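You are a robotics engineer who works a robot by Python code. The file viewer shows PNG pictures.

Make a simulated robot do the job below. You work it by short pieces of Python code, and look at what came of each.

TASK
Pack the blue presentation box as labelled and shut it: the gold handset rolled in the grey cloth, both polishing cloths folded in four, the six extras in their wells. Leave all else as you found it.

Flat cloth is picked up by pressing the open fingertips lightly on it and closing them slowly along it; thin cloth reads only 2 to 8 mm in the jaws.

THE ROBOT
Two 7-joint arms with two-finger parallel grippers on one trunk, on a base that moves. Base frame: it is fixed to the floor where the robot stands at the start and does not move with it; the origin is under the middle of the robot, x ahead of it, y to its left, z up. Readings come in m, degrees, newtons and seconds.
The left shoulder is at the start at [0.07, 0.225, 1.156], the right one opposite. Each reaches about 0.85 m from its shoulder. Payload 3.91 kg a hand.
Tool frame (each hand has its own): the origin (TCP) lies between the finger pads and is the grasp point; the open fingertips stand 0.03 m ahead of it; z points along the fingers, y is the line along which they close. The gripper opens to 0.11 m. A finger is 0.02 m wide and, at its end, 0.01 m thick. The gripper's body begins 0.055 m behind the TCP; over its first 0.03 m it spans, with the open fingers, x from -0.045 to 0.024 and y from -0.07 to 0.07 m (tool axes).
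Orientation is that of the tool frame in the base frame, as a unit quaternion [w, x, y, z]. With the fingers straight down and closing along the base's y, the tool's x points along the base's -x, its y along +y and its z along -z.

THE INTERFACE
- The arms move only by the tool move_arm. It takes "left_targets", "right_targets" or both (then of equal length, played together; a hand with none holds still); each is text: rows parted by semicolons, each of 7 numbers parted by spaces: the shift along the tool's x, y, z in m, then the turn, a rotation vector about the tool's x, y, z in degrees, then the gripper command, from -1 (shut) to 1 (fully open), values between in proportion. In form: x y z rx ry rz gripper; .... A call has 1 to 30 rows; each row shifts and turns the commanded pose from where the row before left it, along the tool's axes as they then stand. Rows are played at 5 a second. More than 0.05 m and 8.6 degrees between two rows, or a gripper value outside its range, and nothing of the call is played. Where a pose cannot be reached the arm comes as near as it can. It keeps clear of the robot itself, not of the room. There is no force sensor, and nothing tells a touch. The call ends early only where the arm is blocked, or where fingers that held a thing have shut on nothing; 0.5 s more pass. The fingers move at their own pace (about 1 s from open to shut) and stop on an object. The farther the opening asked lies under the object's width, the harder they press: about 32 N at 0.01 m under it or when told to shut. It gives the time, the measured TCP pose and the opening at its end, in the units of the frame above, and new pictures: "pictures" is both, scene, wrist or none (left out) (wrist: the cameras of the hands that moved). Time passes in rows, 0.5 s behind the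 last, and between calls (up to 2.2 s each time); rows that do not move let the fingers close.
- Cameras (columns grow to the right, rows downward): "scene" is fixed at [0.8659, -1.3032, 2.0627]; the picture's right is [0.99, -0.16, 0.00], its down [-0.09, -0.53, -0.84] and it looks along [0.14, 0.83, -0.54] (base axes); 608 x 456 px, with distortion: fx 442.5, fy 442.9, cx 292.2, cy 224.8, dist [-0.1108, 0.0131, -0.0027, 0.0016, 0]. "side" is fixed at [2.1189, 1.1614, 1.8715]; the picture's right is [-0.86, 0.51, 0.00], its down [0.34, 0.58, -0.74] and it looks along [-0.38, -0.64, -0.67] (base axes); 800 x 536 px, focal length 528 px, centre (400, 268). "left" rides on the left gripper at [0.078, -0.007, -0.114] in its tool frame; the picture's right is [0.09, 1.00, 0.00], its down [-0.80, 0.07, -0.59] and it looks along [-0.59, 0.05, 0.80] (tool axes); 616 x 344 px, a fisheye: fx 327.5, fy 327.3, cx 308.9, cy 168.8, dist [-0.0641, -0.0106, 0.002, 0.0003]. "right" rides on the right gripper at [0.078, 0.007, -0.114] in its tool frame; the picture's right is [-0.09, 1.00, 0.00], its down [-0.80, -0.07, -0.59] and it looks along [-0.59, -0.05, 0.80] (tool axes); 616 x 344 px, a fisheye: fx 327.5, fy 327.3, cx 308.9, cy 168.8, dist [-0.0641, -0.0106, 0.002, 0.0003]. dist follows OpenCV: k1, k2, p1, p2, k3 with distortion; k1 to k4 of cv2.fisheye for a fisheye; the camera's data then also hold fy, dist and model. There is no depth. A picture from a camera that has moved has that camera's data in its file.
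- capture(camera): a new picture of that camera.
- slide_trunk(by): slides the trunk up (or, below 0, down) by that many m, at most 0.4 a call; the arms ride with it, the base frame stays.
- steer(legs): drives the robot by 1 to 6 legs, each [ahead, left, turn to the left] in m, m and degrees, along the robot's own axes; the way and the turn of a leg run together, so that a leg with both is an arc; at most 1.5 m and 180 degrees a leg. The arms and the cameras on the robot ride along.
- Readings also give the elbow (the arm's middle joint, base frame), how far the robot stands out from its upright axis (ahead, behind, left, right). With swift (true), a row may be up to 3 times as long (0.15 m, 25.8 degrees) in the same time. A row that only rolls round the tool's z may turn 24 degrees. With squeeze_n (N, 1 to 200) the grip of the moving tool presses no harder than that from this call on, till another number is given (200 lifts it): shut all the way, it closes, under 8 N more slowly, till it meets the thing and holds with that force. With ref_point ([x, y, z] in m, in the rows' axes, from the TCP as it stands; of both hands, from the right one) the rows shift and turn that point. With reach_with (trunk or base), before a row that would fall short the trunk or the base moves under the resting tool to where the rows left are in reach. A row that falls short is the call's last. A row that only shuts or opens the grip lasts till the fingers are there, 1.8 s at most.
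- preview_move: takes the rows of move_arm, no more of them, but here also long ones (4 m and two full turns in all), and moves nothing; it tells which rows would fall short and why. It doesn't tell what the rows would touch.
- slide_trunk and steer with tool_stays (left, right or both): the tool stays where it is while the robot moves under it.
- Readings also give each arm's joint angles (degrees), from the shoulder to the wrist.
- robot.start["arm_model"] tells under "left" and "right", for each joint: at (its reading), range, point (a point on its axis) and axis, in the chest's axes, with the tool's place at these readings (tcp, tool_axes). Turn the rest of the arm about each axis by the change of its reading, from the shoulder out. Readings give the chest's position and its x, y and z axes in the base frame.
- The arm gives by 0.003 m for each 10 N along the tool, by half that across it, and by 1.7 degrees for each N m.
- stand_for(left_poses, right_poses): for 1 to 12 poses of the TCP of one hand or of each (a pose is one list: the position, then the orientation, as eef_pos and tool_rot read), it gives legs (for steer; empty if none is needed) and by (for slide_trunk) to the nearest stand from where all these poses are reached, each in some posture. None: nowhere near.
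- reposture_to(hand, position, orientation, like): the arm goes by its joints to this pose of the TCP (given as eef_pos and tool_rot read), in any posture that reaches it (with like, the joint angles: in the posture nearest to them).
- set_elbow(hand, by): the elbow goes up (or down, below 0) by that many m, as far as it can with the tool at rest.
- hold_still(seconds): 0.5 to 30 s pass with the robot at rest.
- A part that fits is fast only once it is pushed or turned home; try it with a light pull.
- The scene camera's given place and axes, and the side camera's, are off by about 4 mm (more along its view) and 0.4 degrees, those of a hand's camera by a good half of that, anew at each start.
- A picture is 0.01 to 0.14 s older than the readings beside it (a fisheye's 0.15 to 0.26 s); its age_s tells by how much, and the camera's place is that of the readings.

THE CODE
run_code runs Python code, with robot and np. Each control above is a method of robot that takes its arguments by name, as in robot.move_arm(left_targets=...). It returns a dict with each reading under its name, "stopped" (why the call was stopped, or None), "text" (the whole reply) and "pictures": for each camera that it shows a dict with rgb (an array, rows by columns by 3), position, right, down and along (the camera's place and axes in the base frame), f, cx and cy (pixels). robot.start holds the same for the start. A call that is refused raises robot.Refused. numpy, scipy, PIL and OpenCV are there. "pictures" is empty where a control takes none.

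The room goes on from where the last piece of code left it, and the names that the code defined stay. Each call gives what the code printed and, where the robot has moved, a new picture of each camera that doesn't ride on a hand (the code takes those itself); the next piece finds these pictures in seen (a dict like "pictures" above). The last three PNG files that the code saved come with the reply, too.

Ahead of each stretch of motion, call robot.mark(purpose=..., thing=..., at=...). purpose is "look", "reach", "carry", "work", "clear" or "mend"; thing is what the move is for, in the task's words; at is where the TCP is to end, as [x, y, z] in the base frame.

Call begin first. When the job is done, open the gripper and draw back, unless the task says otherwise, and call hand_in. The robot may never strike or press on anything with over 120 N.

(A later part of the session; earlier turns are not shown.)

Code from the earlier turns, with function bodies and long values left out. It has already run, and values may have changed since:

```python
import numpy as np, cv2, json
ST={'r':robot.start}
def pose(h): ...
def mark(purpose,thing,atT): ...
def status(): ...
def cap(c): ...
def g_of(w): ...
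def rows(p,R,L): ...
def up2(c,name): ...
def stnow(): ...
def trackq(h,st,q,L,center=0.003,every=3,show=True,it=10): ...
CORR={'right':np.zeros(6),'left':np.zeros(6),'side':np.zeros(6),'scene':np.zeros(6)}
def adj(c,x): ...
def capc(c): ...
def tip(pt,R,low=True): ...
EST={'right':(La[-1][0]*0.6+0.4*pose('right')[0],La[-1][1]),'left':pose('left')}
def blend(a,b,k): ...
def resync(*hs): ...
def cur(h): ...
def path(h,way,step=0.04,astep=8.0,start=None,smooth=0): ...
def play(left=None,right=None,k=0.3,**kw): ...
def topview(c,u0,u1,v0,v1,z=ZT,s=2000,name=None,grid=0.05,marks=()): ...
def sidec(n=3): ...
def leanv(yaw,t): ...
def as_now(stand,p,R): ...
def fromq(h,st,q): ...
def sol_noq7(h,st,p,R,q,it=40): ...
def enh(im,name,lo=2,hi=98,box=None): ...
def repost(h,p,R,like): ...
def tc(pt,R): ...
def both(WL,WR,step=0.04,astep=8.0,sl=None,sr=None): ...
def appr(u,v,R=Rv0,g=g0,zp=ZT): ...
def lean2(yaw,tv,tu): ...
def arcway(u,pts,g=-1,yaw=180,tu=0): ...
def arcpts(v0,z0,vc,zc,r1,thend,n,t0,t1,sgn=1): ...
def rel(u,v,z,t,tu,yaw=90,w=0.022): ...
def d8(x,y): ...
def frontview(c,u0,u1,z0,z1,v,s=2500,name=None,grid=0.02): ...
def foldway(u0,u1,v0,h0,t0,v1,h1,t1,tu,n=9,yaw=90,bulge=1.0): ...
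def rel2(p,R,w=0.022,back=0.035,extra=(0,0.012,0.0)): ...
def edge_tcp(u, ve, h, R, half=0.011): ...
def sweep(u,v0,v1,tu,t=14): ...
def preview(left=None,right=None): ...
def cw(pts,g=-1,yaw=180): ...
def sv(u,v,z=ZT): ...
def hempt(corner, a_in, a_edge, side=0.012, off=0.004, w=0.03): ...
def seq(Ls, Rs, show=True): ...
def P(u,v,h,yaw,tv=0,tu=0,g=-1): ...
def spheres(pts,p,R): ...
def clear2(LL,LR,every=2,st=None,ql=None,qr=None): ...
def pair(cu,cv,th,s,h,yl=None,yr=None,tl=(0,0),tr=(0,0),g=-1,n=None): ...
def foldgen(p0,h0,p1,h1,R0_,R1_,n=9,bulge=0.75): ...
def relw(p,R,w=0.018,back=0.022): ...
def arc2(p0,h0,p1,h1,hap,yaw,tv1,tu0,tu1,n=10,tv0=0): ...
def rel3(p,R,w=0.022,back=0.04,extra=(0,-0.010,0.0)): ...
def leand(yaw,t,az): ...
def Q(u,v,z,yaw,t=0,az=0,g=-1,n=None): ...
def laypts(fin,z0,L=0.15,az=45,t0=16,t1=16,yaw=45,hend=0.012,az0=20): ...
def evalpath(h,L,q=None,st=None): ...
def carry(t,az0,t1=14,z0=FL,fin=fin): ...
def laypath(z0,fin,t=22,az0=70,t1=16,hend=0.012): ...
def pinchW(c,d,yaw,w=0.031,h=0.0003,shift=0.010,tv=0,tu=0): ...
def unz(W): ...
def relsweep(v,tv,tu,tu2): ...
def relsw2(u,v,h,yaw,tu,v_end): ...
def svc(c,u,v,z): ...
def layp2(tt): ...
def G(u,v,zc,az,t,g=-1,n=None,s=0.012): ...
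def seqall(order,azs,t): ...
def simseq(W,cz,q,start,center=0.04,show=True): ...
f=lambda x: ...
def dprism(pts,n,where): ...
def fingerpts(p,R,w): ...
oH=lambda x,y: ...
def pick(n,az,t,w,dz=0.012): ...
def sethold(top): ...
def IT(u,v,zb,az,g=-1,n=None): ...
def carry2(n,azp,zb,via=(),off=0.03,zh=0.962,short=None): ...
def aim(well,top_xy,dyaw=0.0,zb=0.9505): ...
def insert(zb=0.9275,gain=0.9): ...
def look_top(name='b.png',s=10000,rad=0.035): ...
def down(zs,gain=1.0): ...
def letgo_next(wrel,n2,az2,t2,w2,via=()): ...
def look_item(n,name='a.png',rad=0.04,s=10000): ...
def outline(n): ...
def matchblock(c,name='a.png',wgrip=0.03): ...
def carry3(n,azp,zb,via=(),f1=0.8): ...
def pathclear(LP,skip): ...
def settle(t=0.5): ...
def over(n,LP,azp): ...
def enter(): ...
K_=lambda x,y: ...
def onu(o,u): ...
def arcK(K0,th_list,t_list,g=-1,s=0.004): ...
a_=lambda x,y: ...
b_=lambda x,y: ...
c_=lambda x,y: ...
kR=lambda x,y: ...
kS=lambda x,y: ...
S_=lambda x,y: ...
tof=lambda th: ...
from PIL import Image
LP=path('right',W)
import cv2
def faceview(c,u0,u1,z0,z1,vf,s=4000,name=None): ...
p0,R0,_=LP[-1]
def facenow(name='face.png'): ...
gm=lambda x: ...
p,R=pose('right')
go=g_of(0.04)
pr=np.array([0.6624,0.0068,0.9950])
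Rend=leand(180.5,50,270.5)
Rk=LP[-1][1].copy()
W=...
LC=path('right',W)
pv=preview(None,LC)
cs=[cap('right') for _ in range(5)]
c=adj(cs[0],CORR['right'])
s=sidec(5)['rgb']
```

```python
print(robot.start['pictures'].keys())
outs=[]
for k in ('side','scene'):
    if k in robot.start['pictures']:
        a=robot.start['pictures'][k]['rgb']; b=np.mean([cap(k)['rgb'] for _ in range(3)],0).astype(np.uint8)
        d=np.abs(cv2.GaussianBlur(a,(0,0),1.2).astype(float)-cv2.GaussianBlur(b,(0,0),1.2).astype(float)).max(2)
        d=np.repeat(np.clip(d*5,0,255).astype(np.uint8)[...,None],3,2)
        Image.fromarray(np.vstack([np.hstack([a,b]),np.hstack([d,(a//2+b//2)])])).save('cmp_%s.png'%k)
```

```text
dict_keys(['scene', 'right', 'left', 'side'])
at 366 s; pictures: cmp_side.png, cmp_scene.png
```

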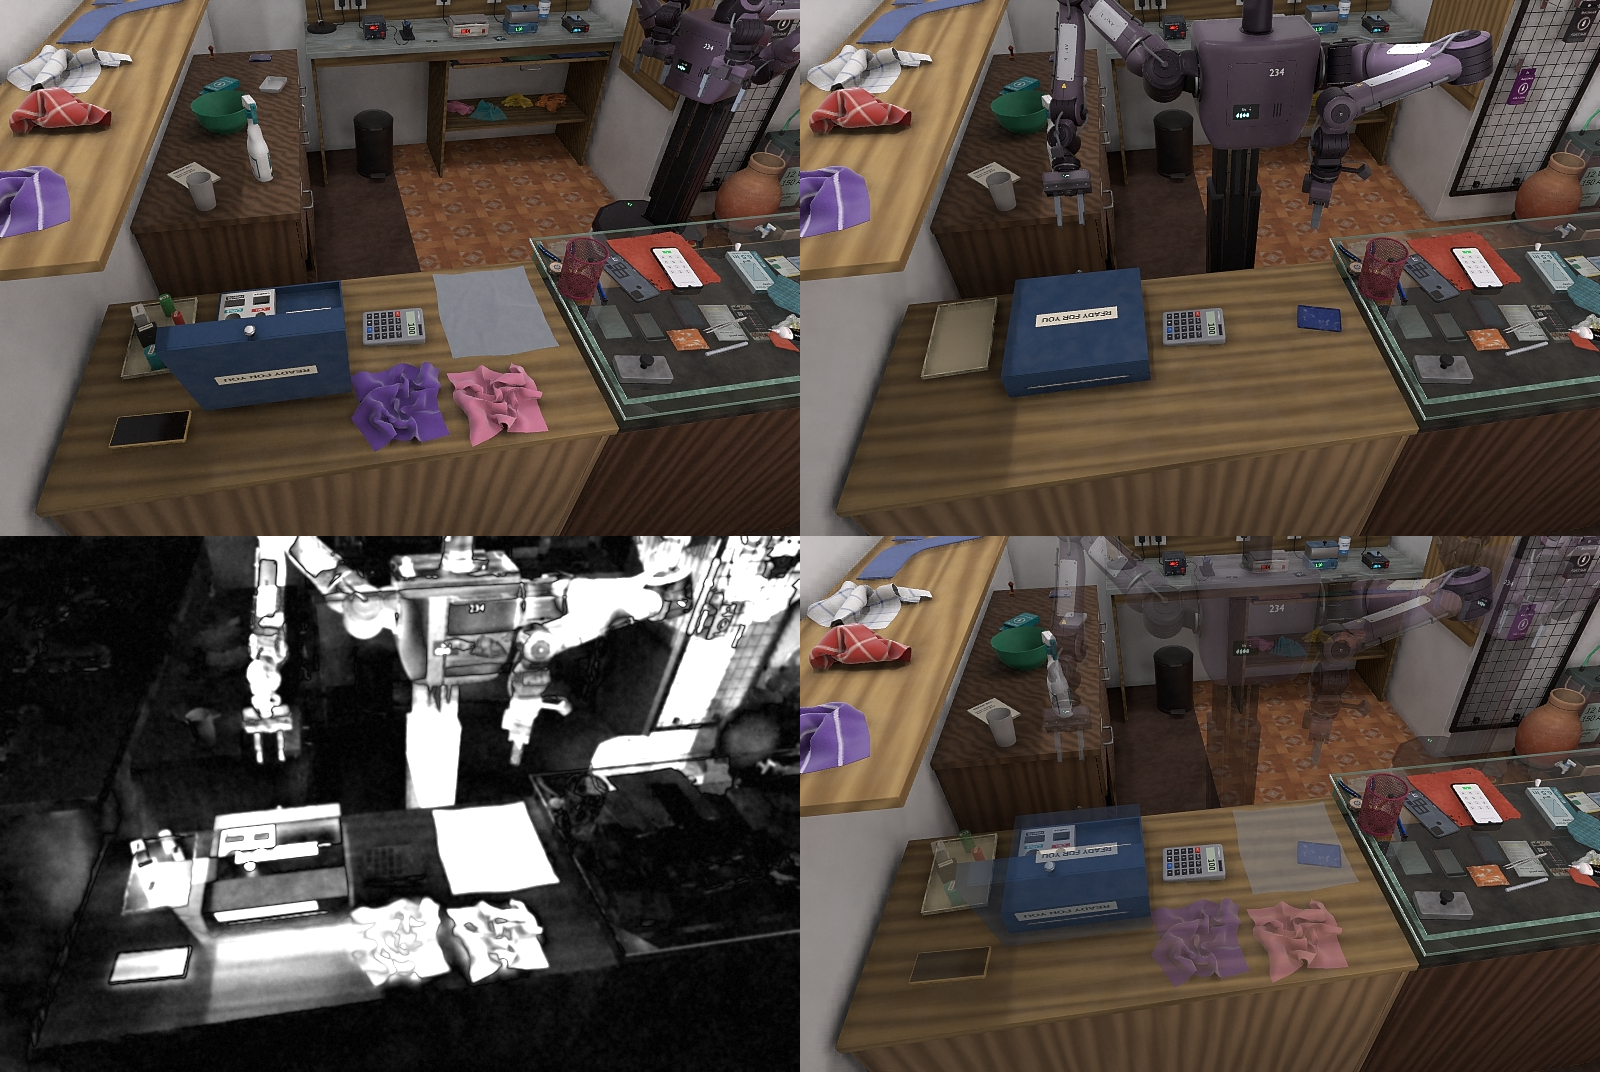

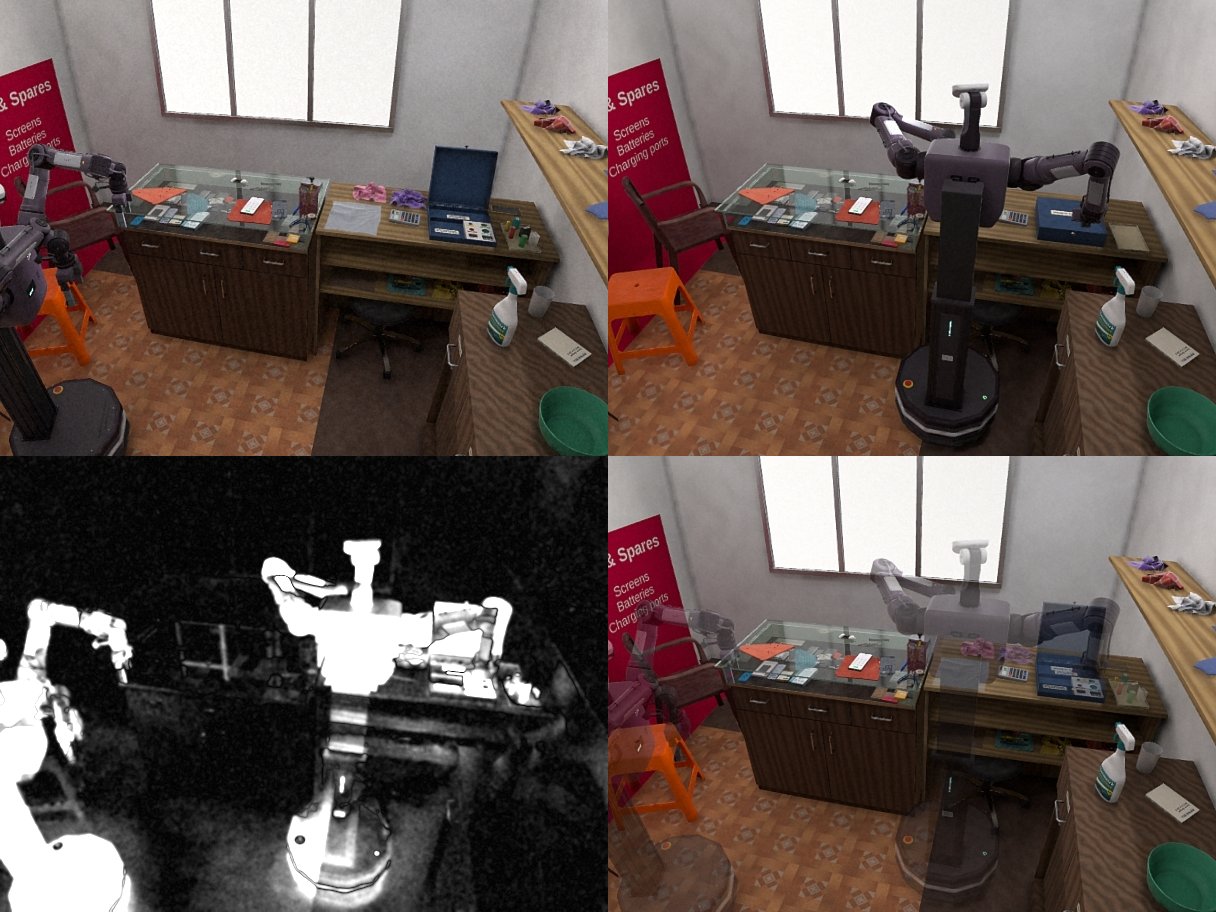

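Request:
hand_in()

```text
Handed in.
```

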